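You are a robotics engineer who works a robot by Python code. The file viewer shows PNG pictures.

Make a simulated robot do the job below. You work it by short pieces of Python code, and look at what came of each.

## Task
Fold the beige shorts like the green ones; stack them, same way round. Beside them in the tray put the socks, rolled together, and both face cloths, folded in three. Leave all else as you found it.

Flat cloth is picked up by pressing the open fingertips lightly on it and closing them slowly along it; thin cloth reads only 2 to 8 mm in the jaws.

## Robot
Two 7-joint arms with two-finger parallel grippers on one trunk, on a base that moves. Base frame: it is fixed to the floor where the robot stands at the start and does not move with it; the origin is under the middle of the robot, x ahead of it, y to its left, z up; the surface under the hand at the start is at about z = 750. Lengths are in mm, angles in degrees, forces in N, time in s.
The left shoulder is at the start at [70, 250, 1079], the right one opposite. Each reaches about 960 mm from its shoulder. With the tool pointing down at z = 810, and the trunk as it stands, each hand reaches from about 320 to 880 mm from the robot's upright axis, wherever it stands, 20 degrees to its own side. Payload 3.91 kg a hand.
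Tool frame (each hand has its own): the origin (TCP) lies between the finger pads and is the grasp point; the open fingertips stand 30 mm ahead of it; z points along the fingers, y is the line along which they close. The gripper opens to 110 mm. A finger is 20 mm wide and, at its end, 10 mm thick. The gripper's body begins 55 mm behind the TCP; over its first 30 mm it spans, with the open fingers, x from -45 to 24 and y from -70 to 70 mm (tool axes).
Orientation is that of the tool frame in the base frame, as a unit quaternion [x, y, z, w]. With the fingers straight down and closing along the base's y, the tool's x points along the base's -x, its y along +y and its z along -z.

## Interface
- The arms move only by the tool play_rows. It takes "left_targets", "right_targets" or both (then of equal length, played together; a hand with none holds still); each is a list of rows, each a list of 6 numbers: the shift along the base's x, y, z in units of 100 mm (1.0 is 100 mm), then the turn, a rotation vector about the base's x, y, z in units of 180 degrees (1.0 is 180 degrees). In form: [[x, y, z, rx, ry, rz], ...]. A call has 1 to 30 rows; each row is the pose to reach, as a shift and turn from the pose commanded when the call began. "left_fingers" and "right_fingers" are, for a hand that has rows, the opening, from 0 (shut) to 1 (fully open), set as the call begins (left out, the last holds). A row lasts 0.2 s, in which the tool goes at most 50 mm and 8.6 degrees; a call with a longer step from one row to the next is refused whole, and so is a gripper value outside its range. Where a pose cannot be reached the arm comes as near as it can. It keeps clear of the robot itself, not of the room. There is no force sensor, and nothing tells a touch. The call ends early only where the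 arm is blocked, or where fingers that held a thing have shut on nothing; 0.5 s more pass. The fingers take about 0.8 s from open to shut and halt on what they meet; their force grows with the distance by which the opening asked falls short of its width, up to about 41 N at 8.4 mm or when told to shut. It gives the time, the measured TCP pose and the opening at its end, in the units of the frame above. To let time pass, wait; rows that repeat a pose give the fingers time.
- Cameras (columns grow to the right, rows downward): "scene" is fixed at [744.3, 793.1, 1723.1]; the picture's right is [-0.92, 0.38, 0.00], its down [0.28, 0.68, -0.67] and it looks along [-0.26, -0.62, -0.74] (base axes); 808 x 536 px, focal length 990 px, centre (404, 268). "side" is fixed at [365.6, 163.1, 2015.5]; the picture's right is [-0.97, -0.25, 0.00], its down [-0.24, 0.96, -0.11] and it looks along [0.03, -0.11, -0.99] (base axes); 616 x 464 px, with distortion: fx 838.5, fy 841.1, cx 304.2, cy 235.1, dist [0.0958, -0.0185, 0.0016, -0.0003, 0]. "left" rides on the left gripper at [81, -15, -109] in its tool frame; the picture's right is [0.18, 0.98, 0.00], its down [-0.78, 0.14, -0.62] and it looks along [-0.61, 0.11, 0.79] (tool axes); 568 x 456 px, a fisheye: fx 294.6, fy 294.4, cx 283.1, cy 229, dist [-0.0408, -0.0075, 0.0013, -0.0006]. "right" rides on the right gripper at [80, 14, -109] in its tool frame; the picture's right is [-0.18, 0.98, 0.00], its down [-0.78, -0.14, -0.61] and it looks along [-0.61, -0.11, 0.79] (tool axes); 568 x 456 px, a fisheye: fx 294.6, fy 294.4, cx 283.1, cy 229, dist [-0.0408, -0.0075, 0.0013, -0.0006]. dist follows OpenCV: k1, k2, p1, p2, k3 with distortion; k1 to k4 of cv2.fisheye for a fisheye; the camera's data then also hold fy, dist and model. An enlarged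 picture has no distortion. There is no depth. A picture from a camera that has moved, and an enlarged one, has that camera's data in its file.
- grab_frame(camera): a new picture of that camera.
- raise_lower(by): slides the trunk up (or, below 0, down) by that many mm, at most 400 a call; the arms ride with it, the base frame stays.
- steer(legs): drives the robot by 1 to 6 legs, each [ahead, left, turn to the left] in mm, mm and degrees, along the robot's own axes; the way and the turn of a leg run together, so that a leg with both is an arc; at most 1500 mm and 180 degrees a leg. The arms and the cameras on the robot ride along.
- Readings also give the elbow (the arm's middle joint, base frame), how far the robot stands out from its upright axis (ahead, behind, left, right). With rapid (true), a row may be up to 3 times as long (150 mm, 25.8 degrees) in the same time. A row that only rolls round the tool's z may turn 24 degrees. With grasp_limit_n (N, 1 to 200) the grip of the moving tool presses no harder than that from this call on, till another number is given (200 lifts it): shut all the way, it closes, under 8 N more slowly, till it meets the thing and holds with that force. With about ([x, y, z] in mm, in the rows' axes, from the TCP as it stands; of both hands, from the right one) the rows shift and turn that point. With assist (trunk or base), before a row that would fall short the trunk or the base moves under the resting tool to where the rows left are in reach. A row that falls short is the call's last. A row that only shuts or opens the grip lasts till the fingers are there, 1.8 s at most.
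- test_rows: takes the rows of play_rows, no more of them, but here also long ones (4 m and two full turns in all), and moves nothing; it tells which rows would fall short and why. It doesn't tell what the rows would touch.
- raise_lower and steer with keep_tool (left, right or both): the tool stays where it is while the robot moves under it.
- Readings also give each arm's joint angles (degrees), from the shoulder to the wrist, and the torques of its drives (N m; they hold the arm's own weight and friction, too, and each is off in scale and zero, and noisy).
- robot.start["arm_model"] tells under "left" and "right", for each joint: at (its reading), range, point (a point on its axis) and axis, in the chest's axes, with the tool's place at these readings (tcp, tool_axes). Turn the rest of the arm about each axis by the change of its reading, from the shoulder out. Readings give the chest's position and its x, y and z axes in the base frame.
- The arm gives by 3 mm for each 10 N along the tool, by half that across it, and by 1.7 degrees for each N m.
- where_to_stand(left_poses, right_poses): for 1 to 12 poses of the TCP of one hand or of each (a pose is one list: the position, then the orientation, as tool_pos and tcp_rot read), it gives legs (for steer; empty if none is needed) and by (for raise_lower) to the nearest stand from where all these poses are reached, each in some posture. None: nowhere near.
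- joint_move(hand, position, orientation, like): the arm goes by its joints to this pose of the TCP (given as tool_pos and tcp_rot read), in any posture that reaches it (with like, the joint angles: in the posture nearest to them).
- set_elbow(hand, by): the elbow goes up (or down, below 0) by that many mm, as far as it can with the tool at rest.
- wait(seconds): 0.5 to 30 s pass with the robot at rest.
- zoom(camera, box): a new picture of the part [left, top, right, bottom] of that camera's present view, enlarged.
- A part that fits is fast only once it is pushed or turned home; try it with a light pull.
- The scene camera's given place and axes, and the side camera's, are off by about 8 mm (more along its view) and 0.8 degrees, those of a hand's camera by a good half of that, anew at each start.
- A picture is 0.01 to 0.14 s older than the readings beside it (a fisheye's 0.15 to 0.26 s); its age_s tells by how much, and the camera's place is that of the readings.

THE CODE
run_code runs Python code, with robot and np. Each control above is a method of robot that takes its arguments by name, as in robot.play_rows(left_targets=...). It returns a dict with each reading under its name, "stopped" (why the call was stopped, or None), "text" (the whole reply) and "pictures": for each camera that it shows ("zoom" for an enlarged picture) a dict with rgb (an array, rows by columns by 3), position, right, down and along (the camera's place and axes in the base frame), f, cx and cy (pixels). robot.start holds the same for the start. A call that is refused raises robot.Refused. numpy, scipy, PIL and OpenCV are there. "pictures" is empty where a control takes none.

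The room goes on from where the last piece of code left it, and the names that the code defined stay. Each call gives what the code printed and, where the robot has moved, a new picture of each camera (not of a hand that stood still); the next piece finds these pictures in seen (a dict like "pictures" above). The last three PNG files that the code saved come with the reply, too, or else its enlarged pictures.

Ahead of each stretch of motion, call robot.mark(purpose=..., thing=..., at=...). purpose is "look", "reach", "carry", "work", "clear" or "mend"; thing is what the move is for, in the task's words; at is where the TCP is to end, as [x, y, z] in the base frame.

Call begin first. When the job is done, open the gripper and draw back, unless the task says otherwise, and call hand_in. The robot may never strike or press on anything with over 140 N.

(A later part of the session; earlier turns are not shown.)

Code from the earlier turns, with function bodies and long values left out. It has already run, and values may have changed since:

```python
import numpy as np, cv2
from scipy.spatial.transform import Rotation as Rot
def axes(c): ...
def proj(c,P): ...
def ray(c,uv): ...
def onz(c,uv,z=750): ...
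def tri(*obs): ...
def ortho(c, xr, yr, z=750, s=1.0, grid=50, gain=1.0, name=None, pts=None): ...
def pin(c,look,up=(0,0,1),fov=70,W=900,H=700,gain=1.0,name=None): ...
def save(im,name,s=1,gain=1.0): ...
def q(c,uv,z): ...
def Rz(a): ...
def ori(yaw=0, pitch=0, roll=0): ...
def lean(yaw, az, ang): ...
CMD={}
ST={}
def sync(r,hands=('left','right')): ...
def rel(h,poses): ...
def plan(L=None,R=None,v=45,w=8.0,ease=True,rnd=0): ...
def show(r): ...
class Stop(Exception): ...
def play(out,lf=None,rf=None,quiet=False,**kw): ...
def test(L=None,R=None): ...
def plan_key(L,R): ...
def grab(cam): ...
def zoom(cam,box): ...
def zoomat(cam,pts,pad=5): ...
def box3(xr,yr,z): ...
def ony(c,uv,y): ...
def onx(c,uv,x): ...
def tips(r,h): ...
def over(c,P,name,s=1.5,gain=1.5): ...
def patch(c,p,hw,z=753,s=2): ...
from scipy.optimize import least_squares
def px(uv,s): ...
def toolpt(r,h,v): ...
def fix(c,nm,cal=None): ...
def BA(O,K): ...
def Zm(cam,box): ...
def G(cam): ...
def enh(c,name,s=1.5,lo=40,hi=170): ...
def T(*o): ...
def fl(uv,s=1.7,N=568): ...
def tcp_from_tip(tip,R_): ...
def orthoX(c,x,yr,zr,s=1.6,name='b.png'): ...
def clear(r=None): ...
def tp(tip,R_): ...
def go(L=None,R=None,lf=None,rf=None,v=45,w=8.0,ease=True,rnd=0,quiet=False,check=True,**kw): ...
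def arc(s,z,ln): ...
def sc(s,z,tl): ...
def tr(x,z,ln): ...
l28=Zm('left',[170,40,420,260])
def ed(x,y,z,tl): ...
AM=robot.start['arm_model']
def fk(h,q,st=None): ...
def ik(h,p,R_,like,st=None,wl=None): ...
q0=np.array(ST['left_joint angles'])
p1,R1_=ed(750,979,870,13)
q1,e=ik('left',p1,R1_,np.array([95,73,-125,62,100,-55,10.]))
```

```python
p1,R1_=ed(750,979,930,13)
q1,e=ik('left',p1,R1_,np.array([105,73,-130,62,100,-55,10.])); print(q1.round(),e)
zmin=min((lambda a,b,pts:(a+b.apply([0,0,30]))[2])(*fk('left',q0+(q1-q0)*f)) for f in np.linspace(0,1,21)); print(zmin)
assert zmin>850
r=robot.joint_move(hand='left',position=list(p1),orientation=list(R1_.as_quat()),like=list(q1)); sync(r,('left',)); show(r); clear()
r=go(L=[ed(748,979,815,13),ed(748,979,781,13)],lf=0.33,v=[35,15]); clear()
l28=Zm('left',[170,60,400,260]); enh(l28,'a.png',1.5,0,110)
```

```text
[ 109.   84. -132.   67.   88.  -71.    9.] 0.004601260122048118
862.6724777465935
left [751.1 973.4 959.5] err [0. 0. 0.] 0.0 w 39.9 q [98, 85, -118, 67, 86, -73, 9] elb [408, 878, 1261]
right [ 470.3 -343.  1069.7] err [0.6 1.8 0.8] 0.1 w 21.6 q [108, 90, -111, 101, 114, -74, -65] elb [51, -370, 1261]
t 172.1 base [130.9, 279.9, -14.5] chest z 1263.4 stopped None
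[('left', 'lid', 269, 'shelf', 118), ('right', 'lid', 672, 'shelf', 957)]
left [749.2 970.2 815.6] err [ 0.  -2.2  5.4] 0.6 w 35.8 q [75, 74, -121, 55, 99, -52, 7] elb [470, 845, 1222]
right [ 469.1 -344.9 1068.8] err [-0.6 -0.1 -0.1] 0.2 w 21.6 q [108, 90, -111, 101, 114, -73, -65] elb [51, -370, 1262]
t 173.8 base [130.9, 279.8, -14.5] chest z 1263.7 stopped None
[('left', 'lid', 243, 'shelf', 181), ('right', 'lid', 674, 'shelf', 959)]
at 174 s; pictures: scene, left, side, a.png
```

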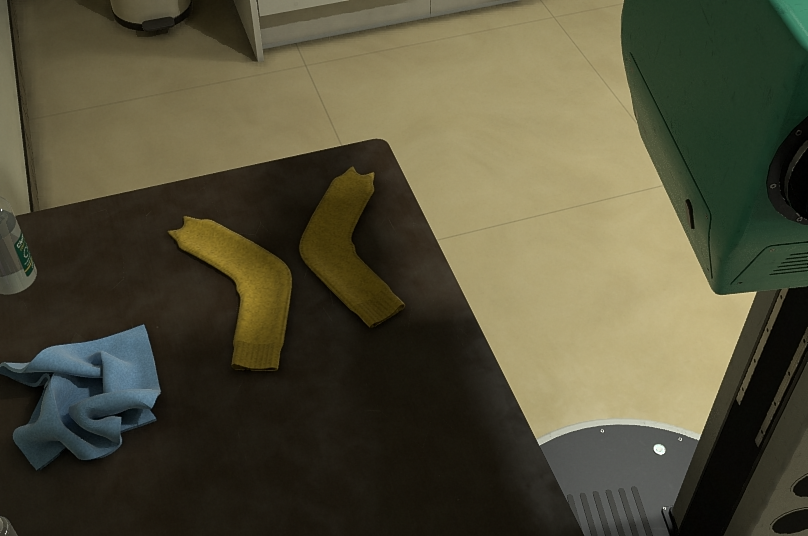

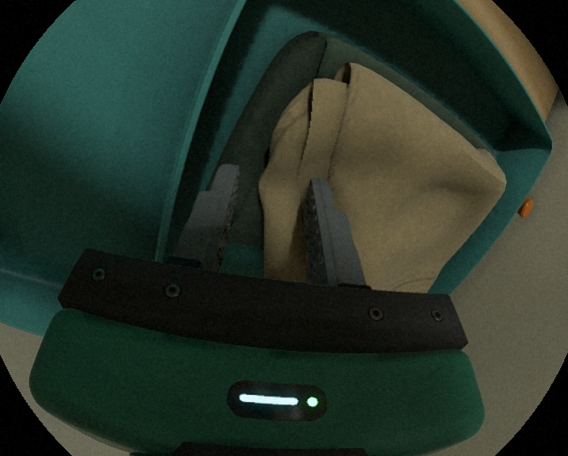

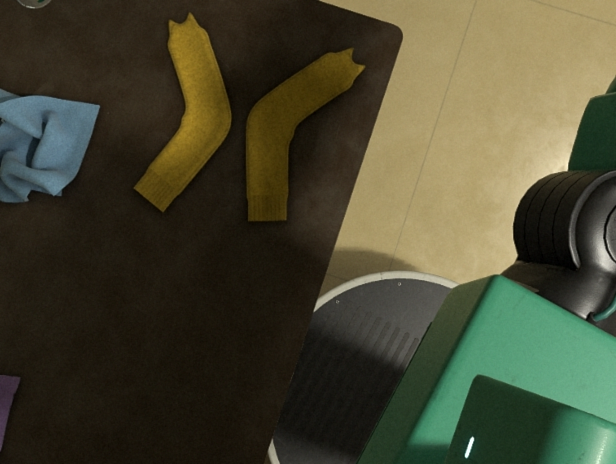

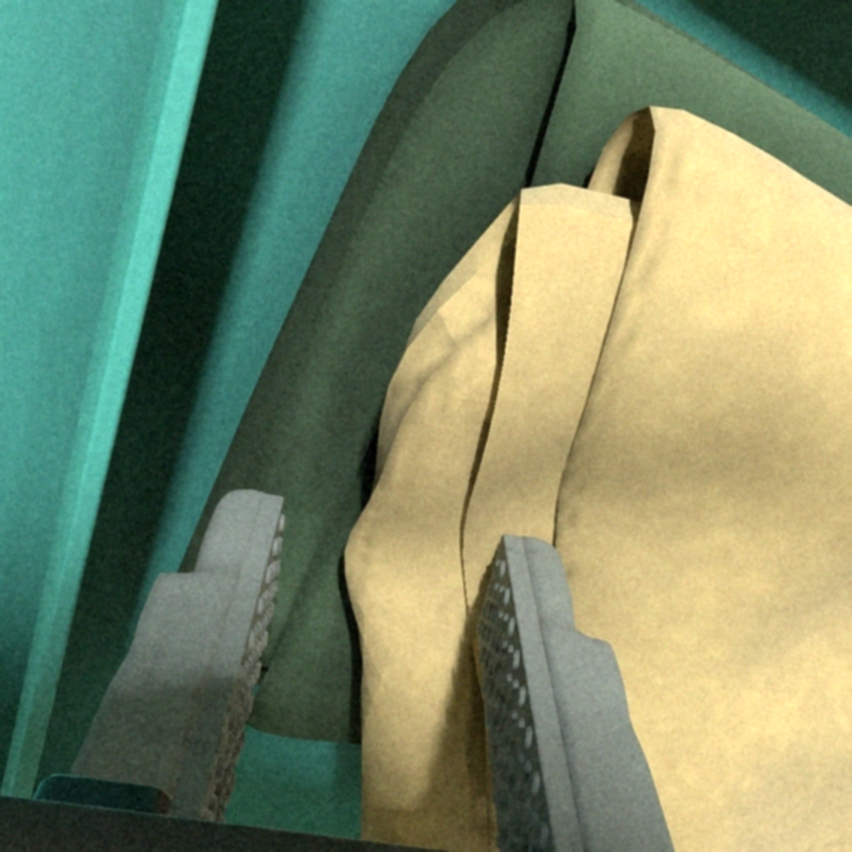

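```python
r=go(L=[ed(748,978,784,19)],quiet=True)
out={'left':[ed(748-0.17*(y-978),y,z,tl) for y,z,tl in ((980,784,21),(984,784.5,25),(988,785,29),(990,785.5,32),(990,785.5,32))]}
r=play(out,lf=0,grasp_limit_n=15)
r=go(L=[ed(746,990,835,28)],v=16)
l28=Zm('left',[170,60,400,260]); enh(l28,'a.png',1.5,0,110)
```

```text
left [748.5 971.7 813.3] err [-0.2 -2.6  2.4] 0.6 w 10.6 q [75, 72, -121, 60, 73, -58, 30] elb [483, 835, 1214]
right [ 469.6 -344.1 1069. ] err [-0.1  0.7  0.1] 0.1 w 21.6 q [108, 90, -111, 101, 114, -74, -65] elb [51, -370, 1259]
t 176.3 base [130.9, 279.9, -14.5] chest z 1260.5 stopped None
left [748.  975.3 860.7] err [-0.4 -0.8 -0.8] 0.5 w 1.7 q [80, 78, -117, 65, 74, -64, 24] elb [454, 856, 1234]
right [ 470.3 -343.2 1069.8] err [0.6 1.6 0.9] 0.1 w 21.6 q [108, 90, -111, 101, 114, -74, -65] elb [51, -370, 1259]
t 178.0 base [130.9, 279.8, -14.5] chest z 1260.5 stopped None
at 178 s; pictures: scene, left, side, a.png
```

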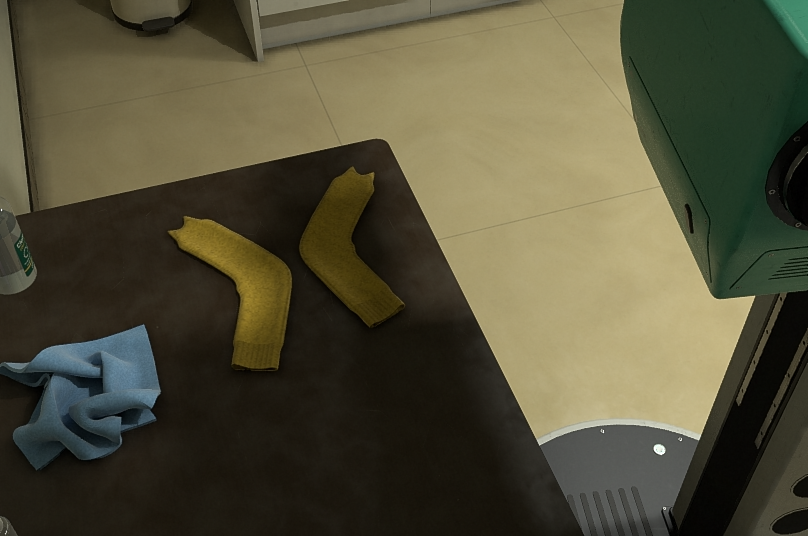

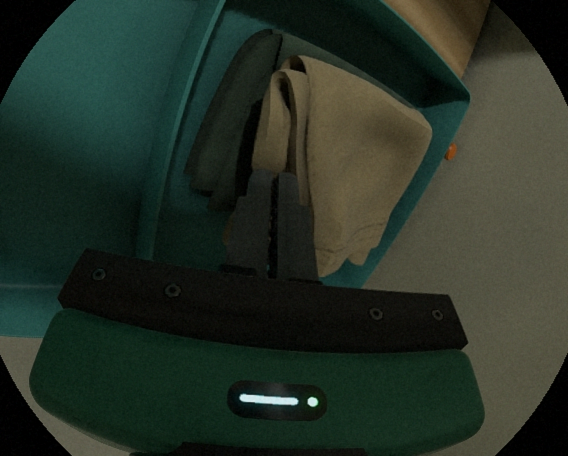

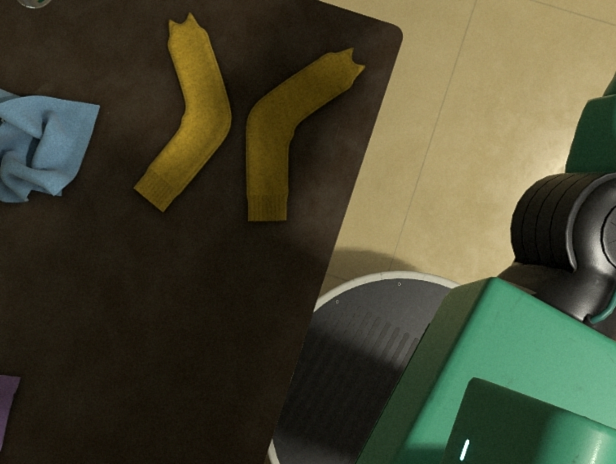

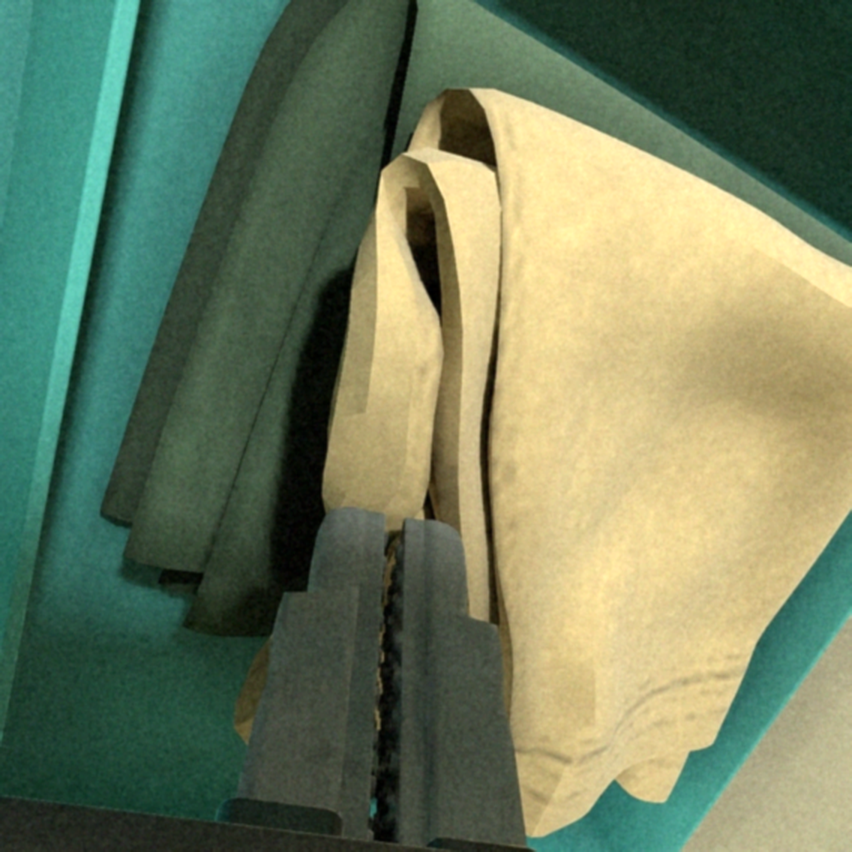

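```python
import inspect,os
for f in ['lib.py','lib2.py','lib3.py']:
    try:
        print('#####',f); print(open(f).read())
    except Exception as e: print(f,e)
print(CMD)
c=G('left'); save(c['rgb'],'l.png') if False else None
```

```text
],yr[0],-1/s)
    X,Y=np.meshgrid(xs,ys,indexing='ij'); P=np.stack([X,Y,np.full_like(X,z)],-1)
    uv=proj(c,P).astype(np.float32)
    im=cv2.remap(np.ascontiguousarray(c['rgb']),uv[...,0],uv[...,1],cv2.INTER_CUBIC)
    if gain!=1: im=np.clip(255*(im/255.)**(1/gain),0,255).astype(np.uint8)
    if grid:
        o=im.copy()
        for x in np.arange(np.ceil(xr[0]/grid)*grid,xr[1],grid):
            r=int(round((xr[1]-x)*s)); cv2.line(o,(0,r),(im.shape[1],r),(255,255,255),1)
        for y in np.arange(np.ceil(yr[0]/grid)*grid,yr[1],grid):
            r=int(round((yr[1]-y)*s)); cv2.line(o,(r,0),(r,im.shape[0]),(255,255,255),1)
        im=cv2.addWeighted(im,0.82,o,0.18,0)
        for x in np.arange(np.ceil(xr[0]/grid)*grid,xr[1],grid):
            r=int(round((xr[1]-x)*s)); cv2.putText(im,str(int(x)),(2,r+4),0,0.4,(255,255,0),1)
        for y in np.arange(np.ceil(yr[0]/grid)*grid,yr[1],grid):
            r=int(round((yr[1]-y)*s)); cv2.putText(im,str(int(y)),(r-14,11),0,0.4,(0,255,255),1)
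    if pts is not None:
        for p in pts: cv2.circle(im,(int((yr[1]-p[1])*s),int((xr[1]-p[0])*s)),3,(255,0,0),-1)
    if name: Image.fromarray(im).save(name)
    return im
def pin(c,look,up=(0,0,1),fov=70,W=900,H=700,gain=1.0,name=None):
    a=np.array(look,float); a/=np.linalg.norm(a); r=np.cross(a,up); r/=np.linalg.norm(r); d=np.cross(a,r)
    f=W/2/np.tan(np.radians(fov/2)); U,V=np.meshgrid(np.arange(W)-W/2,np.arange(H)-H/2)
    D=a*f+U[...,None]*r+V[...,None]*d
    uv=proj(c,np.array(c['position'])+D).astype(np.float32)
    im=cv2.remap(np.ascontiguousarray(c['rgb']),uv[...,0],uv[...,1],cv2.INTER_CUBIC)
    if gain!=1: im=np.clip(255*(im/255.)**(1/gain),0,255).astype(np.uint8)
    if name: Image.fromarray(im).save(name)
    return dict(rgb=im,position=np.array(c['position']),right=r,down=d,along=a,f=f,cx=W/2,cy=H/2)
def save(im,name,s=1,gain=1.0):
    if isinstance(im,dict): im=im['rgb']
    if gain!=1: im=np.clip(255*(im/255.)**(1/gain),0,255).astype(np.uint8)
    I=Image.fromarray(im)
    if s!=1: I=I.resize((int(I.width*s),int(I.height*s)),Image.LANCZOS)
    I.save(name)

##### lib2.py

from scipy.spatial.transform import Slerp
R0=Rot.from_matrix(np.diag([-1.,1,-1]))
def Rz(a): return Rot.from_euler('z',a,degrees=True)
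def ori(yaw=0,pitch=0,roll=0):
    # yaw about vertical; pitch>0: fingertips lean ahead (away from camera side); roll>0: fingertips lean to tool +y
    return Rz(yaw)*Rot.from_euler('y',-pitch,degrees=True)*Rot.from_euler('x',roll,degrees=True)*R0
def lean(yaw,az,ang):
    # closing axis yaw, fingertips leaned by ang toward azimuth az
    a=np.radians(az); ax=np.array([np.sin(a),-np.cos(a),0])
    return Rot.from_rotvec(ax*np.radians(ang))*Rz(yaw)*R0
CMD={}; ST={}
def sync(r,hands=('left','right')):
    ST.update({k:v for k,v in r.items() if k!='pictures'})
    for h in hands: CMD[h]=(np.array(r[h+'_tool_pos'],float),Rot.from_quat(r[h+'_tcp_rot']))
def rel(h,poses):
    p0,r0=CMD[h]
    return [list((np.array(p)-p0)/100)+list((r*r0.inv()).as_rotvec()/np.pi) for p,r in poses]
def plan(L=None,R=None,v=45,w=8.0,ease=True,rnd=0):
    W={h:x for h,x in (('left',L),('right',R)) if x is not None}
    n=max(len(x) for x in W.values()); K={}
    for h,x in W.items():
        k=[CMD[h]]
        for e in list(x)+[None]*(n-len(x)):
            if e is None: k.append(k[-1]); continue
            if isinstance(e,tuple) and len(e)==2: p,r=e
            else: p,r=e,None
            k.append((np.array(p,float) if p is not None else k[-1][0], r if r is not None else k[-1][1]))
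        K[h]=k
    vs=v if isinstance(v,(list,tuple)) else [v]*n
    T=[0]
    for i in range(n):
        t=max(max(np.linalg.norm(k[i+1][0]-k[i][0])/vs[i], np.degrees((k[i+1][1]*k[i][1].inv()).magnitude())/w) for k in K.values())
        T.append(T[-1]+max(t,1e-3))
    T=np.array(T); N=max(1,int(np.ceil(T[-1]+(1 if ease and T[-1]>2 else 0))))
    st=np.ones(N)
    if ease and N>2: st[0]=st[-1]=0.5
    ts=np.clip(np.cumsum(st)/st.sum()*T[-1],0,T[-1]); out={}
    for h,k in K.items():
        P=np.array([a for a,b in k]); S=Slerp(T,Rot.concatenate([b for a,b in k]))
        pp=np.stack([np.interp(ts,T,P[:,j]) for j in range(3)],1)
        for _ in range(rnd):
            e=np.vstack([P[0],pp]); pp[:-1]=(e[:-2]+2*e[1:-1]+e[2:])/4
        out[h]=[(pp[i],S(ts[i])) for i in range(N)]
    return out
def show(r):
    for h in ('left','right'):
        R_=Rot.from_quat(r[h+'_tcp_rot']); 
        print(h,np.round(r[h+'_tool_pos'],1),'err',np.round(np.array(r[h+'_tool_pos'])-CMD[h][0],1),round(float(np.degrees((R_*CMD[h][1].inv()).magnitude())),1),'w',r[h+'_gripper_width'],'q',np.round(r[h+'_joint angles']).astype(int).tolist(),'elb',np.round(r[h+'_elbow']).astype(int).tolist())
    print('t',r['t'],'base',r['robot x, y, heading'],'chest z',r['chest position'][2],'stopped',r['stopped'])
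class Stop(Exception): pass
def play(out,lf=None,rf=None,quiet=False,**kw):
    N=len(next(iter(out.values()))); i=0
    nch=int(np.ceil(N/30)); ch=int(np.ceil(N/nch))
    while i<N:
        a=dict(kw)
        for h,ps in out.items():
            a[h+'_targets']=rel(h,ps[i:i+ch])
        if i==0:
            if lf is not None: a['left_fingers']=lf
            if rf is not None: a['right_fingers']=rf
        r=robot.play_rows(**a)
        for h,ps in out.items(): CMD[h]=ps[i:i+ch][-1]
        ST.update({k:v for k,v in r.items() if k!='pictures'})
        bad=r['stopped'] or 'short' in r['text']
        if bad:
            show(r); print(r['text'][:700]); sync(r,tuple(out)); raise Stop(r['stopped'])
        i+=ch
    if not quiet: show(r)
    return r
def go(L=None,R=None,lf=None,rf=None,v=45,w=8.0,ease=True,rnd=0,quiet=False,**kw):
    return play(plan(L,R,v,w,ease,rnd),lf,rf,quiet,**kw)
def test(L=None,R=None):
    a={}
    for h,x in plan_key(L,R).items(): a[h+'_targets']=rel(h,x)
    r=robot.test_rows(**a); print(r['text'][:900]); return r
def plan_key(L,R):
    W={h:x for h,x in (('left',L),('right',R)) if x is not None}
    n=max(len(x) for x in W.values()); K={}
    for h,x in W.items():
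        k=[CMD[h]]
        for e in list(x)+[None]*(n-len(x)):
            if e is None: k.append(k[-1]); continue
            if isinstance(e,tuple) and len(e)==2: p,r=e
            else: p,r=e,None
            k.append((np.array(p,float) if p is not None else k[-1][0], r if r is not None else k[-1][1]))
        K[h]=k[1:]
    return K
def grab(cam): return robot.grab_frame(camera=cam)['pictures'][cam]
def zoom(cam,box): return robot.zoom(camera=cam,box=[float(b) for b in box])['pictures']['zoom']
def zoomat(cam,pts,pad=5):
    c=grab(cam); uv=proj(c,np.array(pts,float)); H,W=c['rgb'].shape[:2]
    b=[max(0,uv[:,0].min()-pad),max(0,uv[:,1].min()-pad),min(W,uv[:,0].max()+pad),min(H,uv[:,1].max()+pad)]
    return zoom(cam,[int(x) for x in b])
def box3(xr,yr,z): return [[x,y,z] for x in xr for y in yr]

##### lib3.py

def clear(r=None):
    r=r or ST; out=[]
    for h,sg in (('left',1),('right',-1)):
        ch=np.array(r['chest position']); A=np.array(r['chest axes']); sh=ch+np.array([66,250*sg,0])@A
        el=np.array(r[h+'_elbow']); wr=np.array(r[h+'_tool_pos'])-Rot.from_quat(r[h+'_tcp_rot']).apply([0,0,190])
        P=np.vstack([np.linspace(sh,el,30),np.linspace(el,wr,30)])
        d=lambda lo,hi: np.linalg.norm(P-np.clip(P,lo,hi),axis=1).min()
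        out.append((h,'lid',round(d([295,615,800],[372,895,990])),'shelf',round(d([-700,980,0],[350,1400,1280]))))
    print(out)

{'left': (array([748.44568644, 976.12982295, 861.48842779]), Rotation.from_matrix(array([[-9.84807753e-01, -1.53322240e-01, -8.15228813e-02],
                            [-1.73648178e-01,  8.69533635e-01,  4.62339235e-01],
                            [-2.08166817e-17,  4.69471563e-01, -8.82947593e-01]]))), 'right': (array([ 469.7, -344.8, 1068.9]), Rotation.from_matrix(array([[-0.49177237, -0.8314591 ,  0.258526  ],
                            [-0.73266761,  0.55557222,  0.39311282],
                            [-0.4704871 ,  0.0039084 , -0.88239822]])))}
at 178 s; pictures: none, as the robot has not moved
```

```python
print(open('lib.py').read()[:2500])
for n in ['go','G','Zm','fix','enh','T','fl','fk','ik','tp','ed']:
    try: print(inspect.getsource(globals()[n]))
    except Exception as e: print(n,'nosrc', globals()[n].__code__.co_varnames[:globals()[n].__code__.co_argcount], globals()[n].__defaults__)
c=G('left'); save(c,'l.png',s=2)
```

```text
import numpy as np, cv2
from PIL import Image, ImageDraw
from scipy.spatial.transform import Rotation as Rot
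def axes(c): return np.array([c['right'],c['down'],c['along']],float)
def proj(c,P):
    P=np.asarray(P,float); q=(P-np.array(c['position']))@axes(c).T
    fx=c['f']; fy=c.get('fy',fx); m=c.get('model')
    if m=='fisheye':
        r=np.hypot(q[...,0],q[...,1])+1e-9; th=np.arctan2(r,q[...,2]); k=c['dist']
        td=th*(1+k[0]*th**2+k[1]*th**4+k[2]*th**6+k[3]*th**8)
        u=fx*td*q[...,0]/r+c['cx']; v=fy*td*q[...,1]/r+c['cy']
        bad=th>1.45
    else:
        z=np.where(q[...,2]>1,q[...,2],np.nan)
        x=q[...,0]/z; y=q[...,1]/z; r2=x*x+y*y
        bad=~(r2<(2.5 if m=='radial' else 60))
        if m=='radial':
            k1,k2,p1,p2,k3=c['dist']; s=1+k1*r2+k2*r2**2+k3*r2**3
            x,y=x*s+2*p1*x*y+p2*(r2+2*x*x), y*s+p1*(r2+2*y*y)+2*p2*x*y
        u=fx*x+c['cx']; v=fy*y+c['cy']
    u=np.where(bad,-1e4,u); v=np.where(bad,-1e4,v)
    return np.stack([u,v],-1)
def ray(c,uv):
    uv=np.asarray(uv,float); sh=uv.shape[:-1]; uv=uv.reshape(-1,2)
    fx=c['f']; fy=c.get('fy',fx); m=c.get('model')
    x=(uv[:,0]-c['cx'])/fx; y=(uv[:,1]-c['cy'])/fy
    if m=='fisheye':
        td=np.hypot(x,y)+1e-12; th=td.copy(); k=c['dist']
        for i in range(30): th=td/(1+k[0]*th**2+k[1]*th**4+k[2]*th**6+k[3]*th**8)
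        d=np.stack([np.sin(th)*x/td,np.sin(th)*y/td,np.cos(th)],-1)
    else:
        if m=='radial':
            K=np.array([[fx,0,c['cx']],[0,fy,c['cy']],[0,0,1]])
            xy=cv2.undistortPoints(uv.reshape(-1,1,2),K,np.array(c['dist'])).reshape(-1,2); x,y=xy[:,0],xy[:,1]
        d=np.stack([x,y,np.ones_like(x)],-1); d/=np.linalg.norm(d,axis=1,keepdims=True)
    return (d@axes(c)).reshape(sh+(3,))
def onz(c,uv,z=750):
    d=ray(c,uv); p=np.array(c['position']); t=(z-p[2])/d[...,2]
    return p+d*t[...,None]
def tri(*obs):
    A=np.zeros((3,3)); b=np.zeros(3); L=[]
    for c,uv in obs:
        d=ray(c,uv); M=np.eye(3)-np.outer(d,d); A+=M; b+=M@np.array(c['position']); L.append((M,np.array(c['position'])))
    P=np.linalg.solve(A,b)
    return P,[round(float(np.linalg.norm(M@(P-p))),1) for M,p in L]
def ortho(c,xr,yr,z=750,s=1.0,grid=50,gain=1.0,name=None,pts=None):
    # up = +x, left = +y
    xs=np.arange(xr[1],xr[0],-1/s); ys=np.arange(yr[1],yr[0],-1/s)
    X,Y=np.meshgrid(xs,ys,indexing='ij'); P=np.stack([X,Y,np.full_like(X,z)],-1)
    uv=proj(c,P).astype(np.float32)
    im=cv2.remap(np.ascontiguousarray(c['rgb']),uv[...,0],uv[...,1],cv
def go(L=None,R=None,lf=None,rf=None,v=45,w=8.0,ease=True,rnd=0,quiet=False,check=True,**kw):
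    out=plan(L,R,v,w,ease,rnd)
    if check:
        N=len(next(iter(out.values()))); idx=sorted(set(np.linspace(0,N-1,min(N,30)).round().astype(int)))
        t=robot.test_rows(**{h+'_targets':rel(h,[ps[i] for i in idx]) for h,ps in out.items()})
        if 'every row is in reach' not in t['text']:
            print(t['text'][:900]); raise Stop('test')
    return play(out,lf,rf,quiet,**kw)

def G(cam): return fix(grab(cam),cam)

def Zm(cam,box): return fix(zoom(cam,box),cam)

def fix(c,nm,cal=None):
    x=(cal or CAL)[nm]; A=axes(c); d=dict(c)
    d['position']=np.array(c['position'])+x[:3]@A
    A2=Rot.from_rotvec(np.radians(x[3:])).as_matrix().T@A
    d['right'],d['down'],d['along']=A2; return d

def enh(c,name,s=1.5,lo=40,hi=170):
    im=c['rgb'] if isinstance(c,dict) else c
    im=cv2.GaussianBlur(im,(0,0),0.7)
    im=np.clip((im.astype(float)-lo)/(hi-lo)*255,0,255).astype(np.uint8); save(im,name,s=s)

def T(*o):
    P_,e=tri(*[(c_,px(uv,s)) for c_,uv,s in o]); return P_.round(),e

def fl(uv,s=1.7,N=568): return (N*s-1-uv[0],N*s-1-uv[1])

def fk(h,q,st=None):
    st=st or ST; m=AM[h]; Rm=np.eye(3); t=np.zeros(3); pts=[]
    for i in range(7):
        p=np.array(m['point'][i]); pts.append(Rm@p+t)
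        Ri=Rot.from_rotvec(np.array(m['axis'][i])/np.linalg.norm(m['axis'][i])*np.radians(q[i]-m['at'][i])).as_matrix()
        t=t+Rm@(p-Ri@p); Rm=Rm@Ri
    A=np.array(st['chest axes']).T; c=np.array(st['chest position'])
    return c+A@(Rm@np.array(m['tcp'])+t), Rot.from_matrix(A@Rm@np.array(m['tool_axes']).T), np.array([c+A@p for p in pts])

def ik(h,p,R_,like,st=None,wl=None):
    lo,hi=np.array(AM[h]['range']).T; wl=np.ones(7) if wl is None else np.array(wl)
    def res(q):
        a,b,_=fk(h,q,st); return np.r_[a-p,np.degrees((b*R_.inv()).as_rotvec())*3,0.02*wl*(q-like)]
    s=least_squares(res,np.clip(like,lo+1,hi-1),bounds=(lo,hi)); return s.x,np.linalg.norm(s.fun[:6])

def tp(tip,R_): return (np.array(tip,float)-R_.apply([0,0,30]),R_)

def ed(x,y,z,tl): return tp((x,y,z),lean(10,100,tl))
at 178 s; pictures: l.png
```

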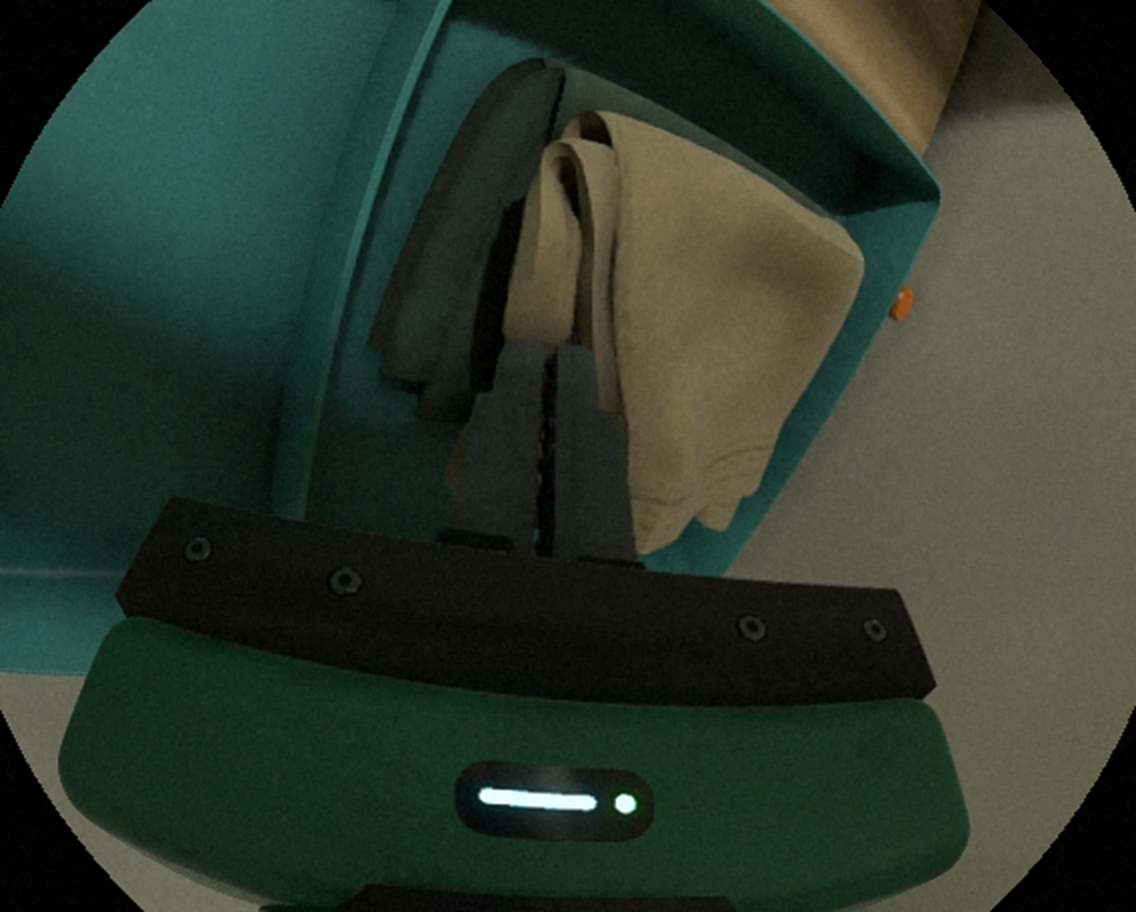

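```python
robot.mark(purpose='mend',thing='beige shorts hem corner',at=[749,960,817])
go(L=[ed(747,975,815,28),ed(748,972,790,28)],v=[22,18],rnd=1)
c=G('left'); save(c,'l0.png',s=1.5)
robot.mark(purpose='clear',thing='beige shorts',at=[740,930,940])
go(L=[ed(748,972,790,28)],lf=0.16,quiet=True)
go(L=[ed(750,958,806,28),ed(735,960,900,10)],v=[20,40],rnd=1)
clear()
c=G('left'); save(c,'l1.png',s=2)
```

```text
left [750.5 957.8 817.3] err [ 0.1 -0.3  0.8] 0.5 w 1.7 q [74, 73, -118, 62, 75, -59, 27] elb [475, 841, 1216]
right [ 470.  -343.5 1069.6] err [0.3 1.3 0.7] 0.1 w 21.6 q [108, 91, -111, 101, 114, -74, -65] elb [51, -370, 1259]
t 179.3 base [130.9, 279.9, -14.5] chest z 1260.6 stopped None
left [736.4 953.4 929.3] err [ 0.5 -1.5 -0.2] 0.7 w 17.6 q [88, 87, -110, 71, 87, -70, 10] elb [396, 883, 1251]
right [ 470.3 -343.3 1069.6] err [0.6 1.5 0.7] 0.1 w 21.6 q [108, 90, -111, 101, 114, -74, -65] elb [51, -370, 1258]
t 181.5 base [130.9, 279.8, -14.5] chest z 1259.3 stopped None
[('left', 'lid', 252, 'shelf', 107), ('right', 'lid', 671, 'shelf', 958)]
at 181 s; pictures: scene, left, side, l0.png, l1.png
```

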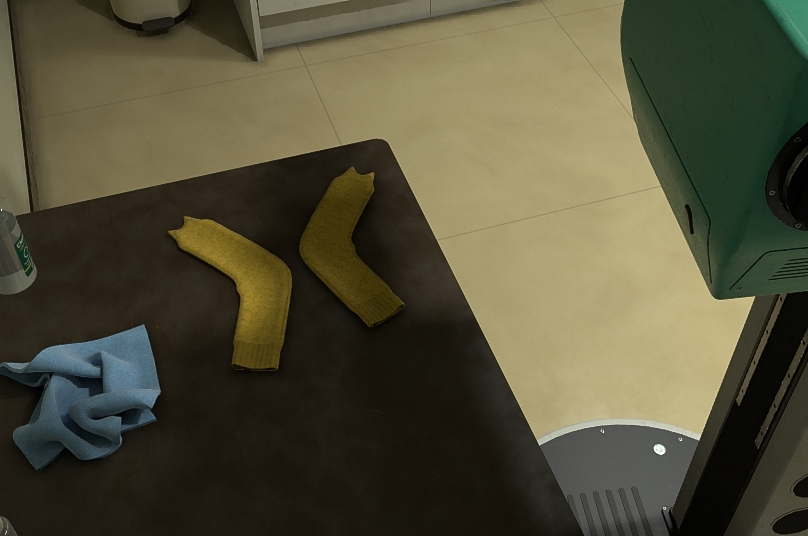

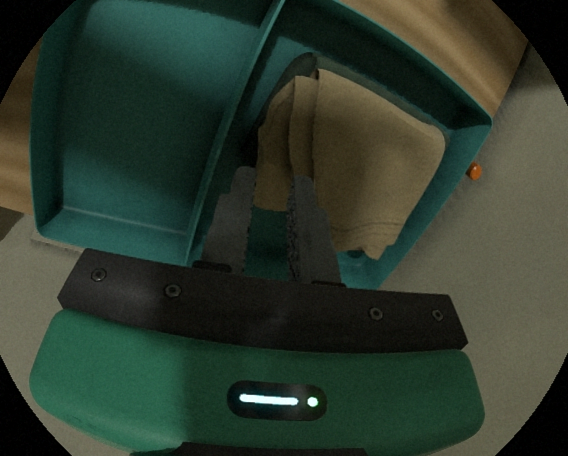

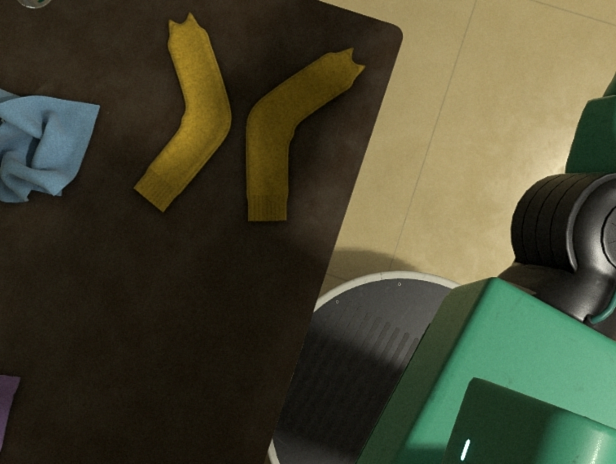

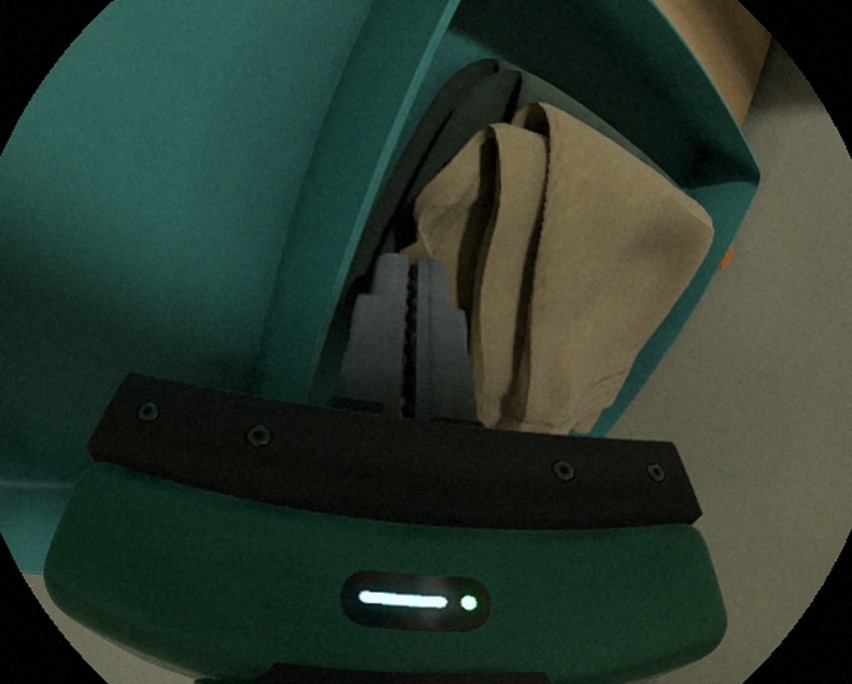

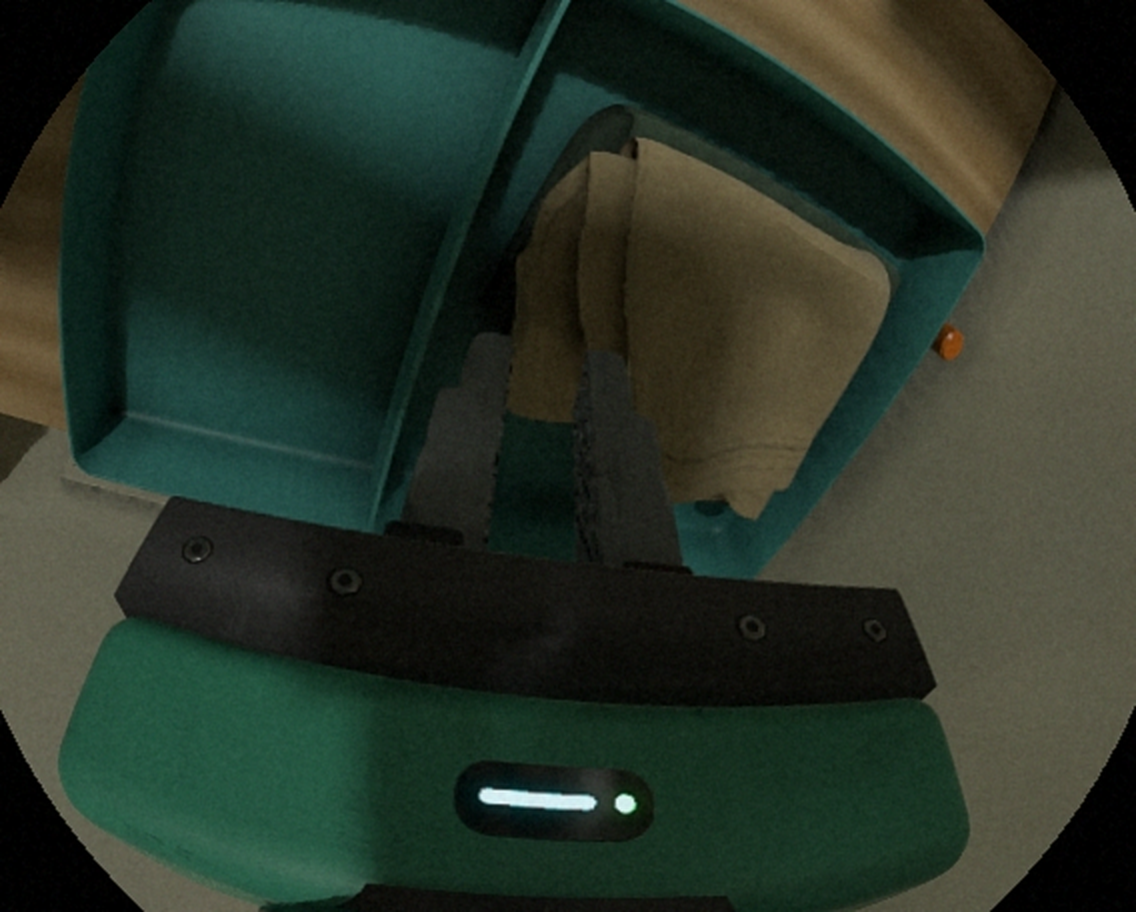

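```python
c=G('left')
ortho(c,(580,930),(720,1230),z=790,s=2,gain=1.5,name='o.png')
z=Zm('left',[210,20,480,290]); save(z,'z.png',s=1.7,gain=1.5)
cShorts=c
```

```text
at 181 s; pictures: o.png, z.png
```

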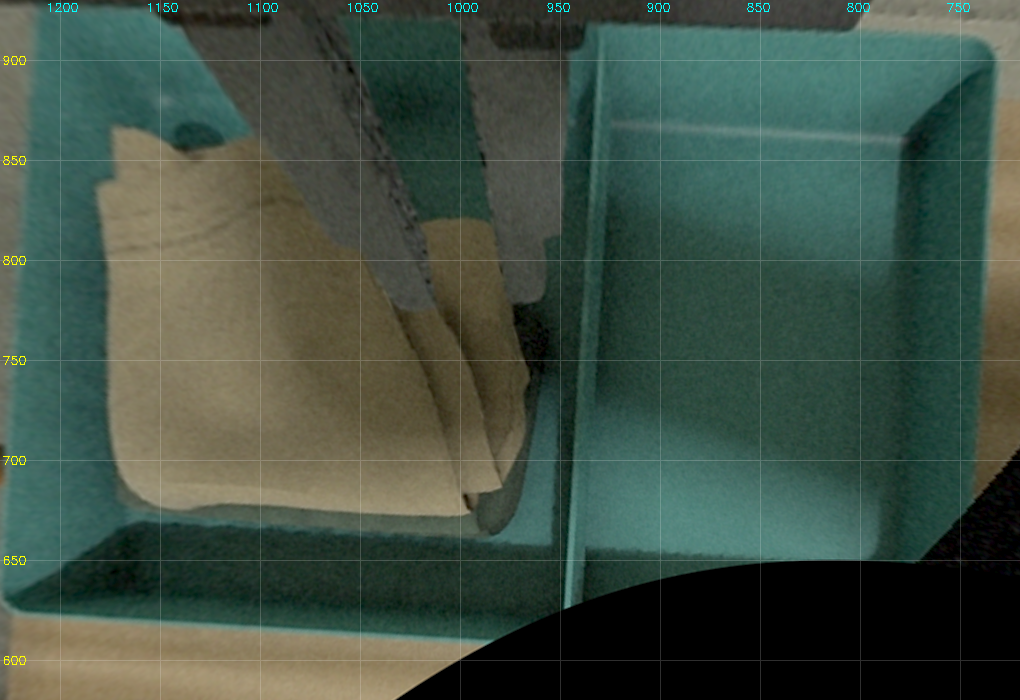

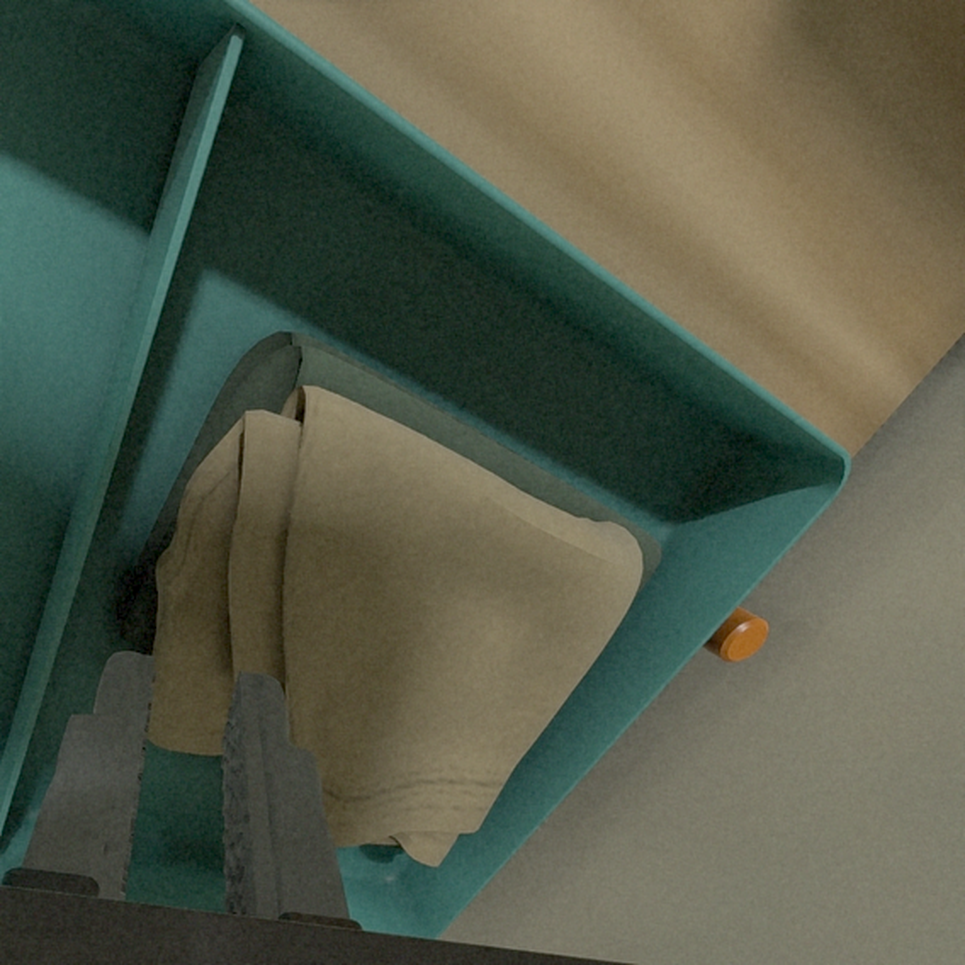

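```python
cs=fix(zoomat('side',box3((350,720),(-300,90),750)),'side'); cc=fix(zoomat('scene',box3((350,720),(-300,90),750)),'scene')
ortho(cs,(350,720),(-300,90),z=753,s=2.5,gain=1.6,name='o1.png')
ortho(cc,(350,720),(-300,90),z=753,s=2.5,gain=1.6,name='o2.png')
save(cc,'z.png',s=1.3,gain=1.5)
print(AM['right']['range'],AM['left']['range'])
print({k:v for k,v in ST.items() if k!='text'})
```

```text
[[-66.0, 170.0], [-23.0, 147.0], [-147.0, 147.0], [2.0, 144.0], [-164.0, 164.0], [-115.0, 115.0], [-172.0, 172.0]] [[-66.0, 170.0], [-23.0, 147.0], [-147.0, 147.0], [2.0, 144.0], [-164.0, 164.0], [-115.0, 115.0], [-172.0, 172.0]]
{'stopped': None, 't': 181.5, 'left_tool_pos': [736.4, 953.4, 929.3], 'left_tcp_rot': [-0.082, 0.993, 0.09, -0.008], 'left_gripper_width': 17.6, 'left_joint angles': [87.7, 87.3, -110.5, 71.3, 86.6, -69.9, 10.4], 'left_joint torques': [10.29, 0.23, 7.45, -1.29, 0.09, -0.06, 0.17], 'left_elbow': [396.1, 882.9, 1251.0], 'right_tool_pos': [470.3, -343.3, 1069.6], 'right_tcp_rot': [-0.457, 0.856, 0.115, 0.213], 'right_gripper_width': 21.6, 'right_joint angles': [108.0, 90.5, -111.0, 100.6, 114.5, -74.0, -64.8], 'right_joint torques': [15.12, -9.54, 7.33, 1.13, 0.22, 0.59, 0.27], 'right_elbow': [50.9, -370.0, 1258.0], 'trunk travel left (down, up)': [-696.0, 244.0], 'robot x, y, heading': [130.9, 279.8, -14.5], 'stands out': [540.0, 290.0, 850.0, 710.0], 'chest position': [132.7, 280.9, 1259.3], 'chest axes': [[0.9683, -0.2499, -0.0022], [0.2499, 0.9683, -0.0003], [0.0022, -0.0002, 1.0]], 'arm_model': {'left': {'at': [105.47, 61.13, -94.16, 103.23, 99.36, -97.17, 42.63], 'range': [[-66.0, 170.0], [-23.0, 147.0], [-147.0, 147.0], [2.0, 144.0], [-164.0, 164.0], [-115.0, 115.0], [-172.0, 172.0]], 'point': [[65.9, 173.6, 0.7], [65.9, 249.2, 0.8], [121.7, 354.2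, 16.5], [269.1, 589.8, 56.6], [368.7, 525.4, 75.5], [552.7, 357.0, 108.5], [553.1, 356.9, 53.5]], 'axis': [[0.0, -1.0, -0.0008], [-0.2704, -0.0007, 0.9628], [-0.4649, -0.8756, -0.1312], [0.2085, 0.0358, -0.9774], [-0.7312, 0.6693, -0.1315], [-0.6748, -0.738, -0.0045], [-0.0081, 0.0012, 1.0]], 'slides': [False, False, False, False, False, False, False], 'tcp': [554.2, 356.7, -81.5], 'tool_axes': [[-1.0, -0.0033, -0.0081], [-0.0033, 1.0, -0.0012], [0.0081, -0.0012, -1.0]]}, 'right': {'at': [101.38, 36.53, -83.95, 114.03, -76.08, 97.8, -100.98], 'range': [[-66.0, 170.0], [-23.0, 147.0], [-147.0, 147.0], [2.0, 144.0], [-164.0, 164.0], [-115.0, 115.0], [-172.0, 172.0]], 'point': [[65.9, -175.2, 0.4], [65.9, -250.8, 0.4], [160.4, -322.3, 19.7], [392.0, -473.0, 69.3], [433.3, -362.3, 90.4], [481.1, -117.7, 125.1], [481.1, -117.6, 70.1]], 'axis': [[0.0, -1.0, -0.0008], [0.2011, 0.0008, -0.9796], [0.7871, -0.5954, 0.1611], [-0.2614, -0.0854, 0.9614], [0.1897, 0.9721, 0.138], [-0.9815, 0.1915, 0.0003], [0.0001, 0.0023, -1.0]], 'slides': [False, False, False, False, False, False, False], 'tcp': [481.1, -117.2, -64.9], 'tool_axes': [[-1.0, 0.001, -0.0001], [0.001, 1.0, 0.0023], [0.0001, 0.0023, -1.0]]}}, "left joints allow a turn about the tool's z of": [180.0, -160.0], "right joints allow a turn about the tool's z of": [230.0, -100.0], 'right hand out of reach, approached as far as the arm can': 'row 5 (row 5: joint 4 at its end (1 is at the shoulder); short by 23.0 mm and 4.0 degrees)'}
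at 181 s; pictures: o1.png, o2.png, z.png
```

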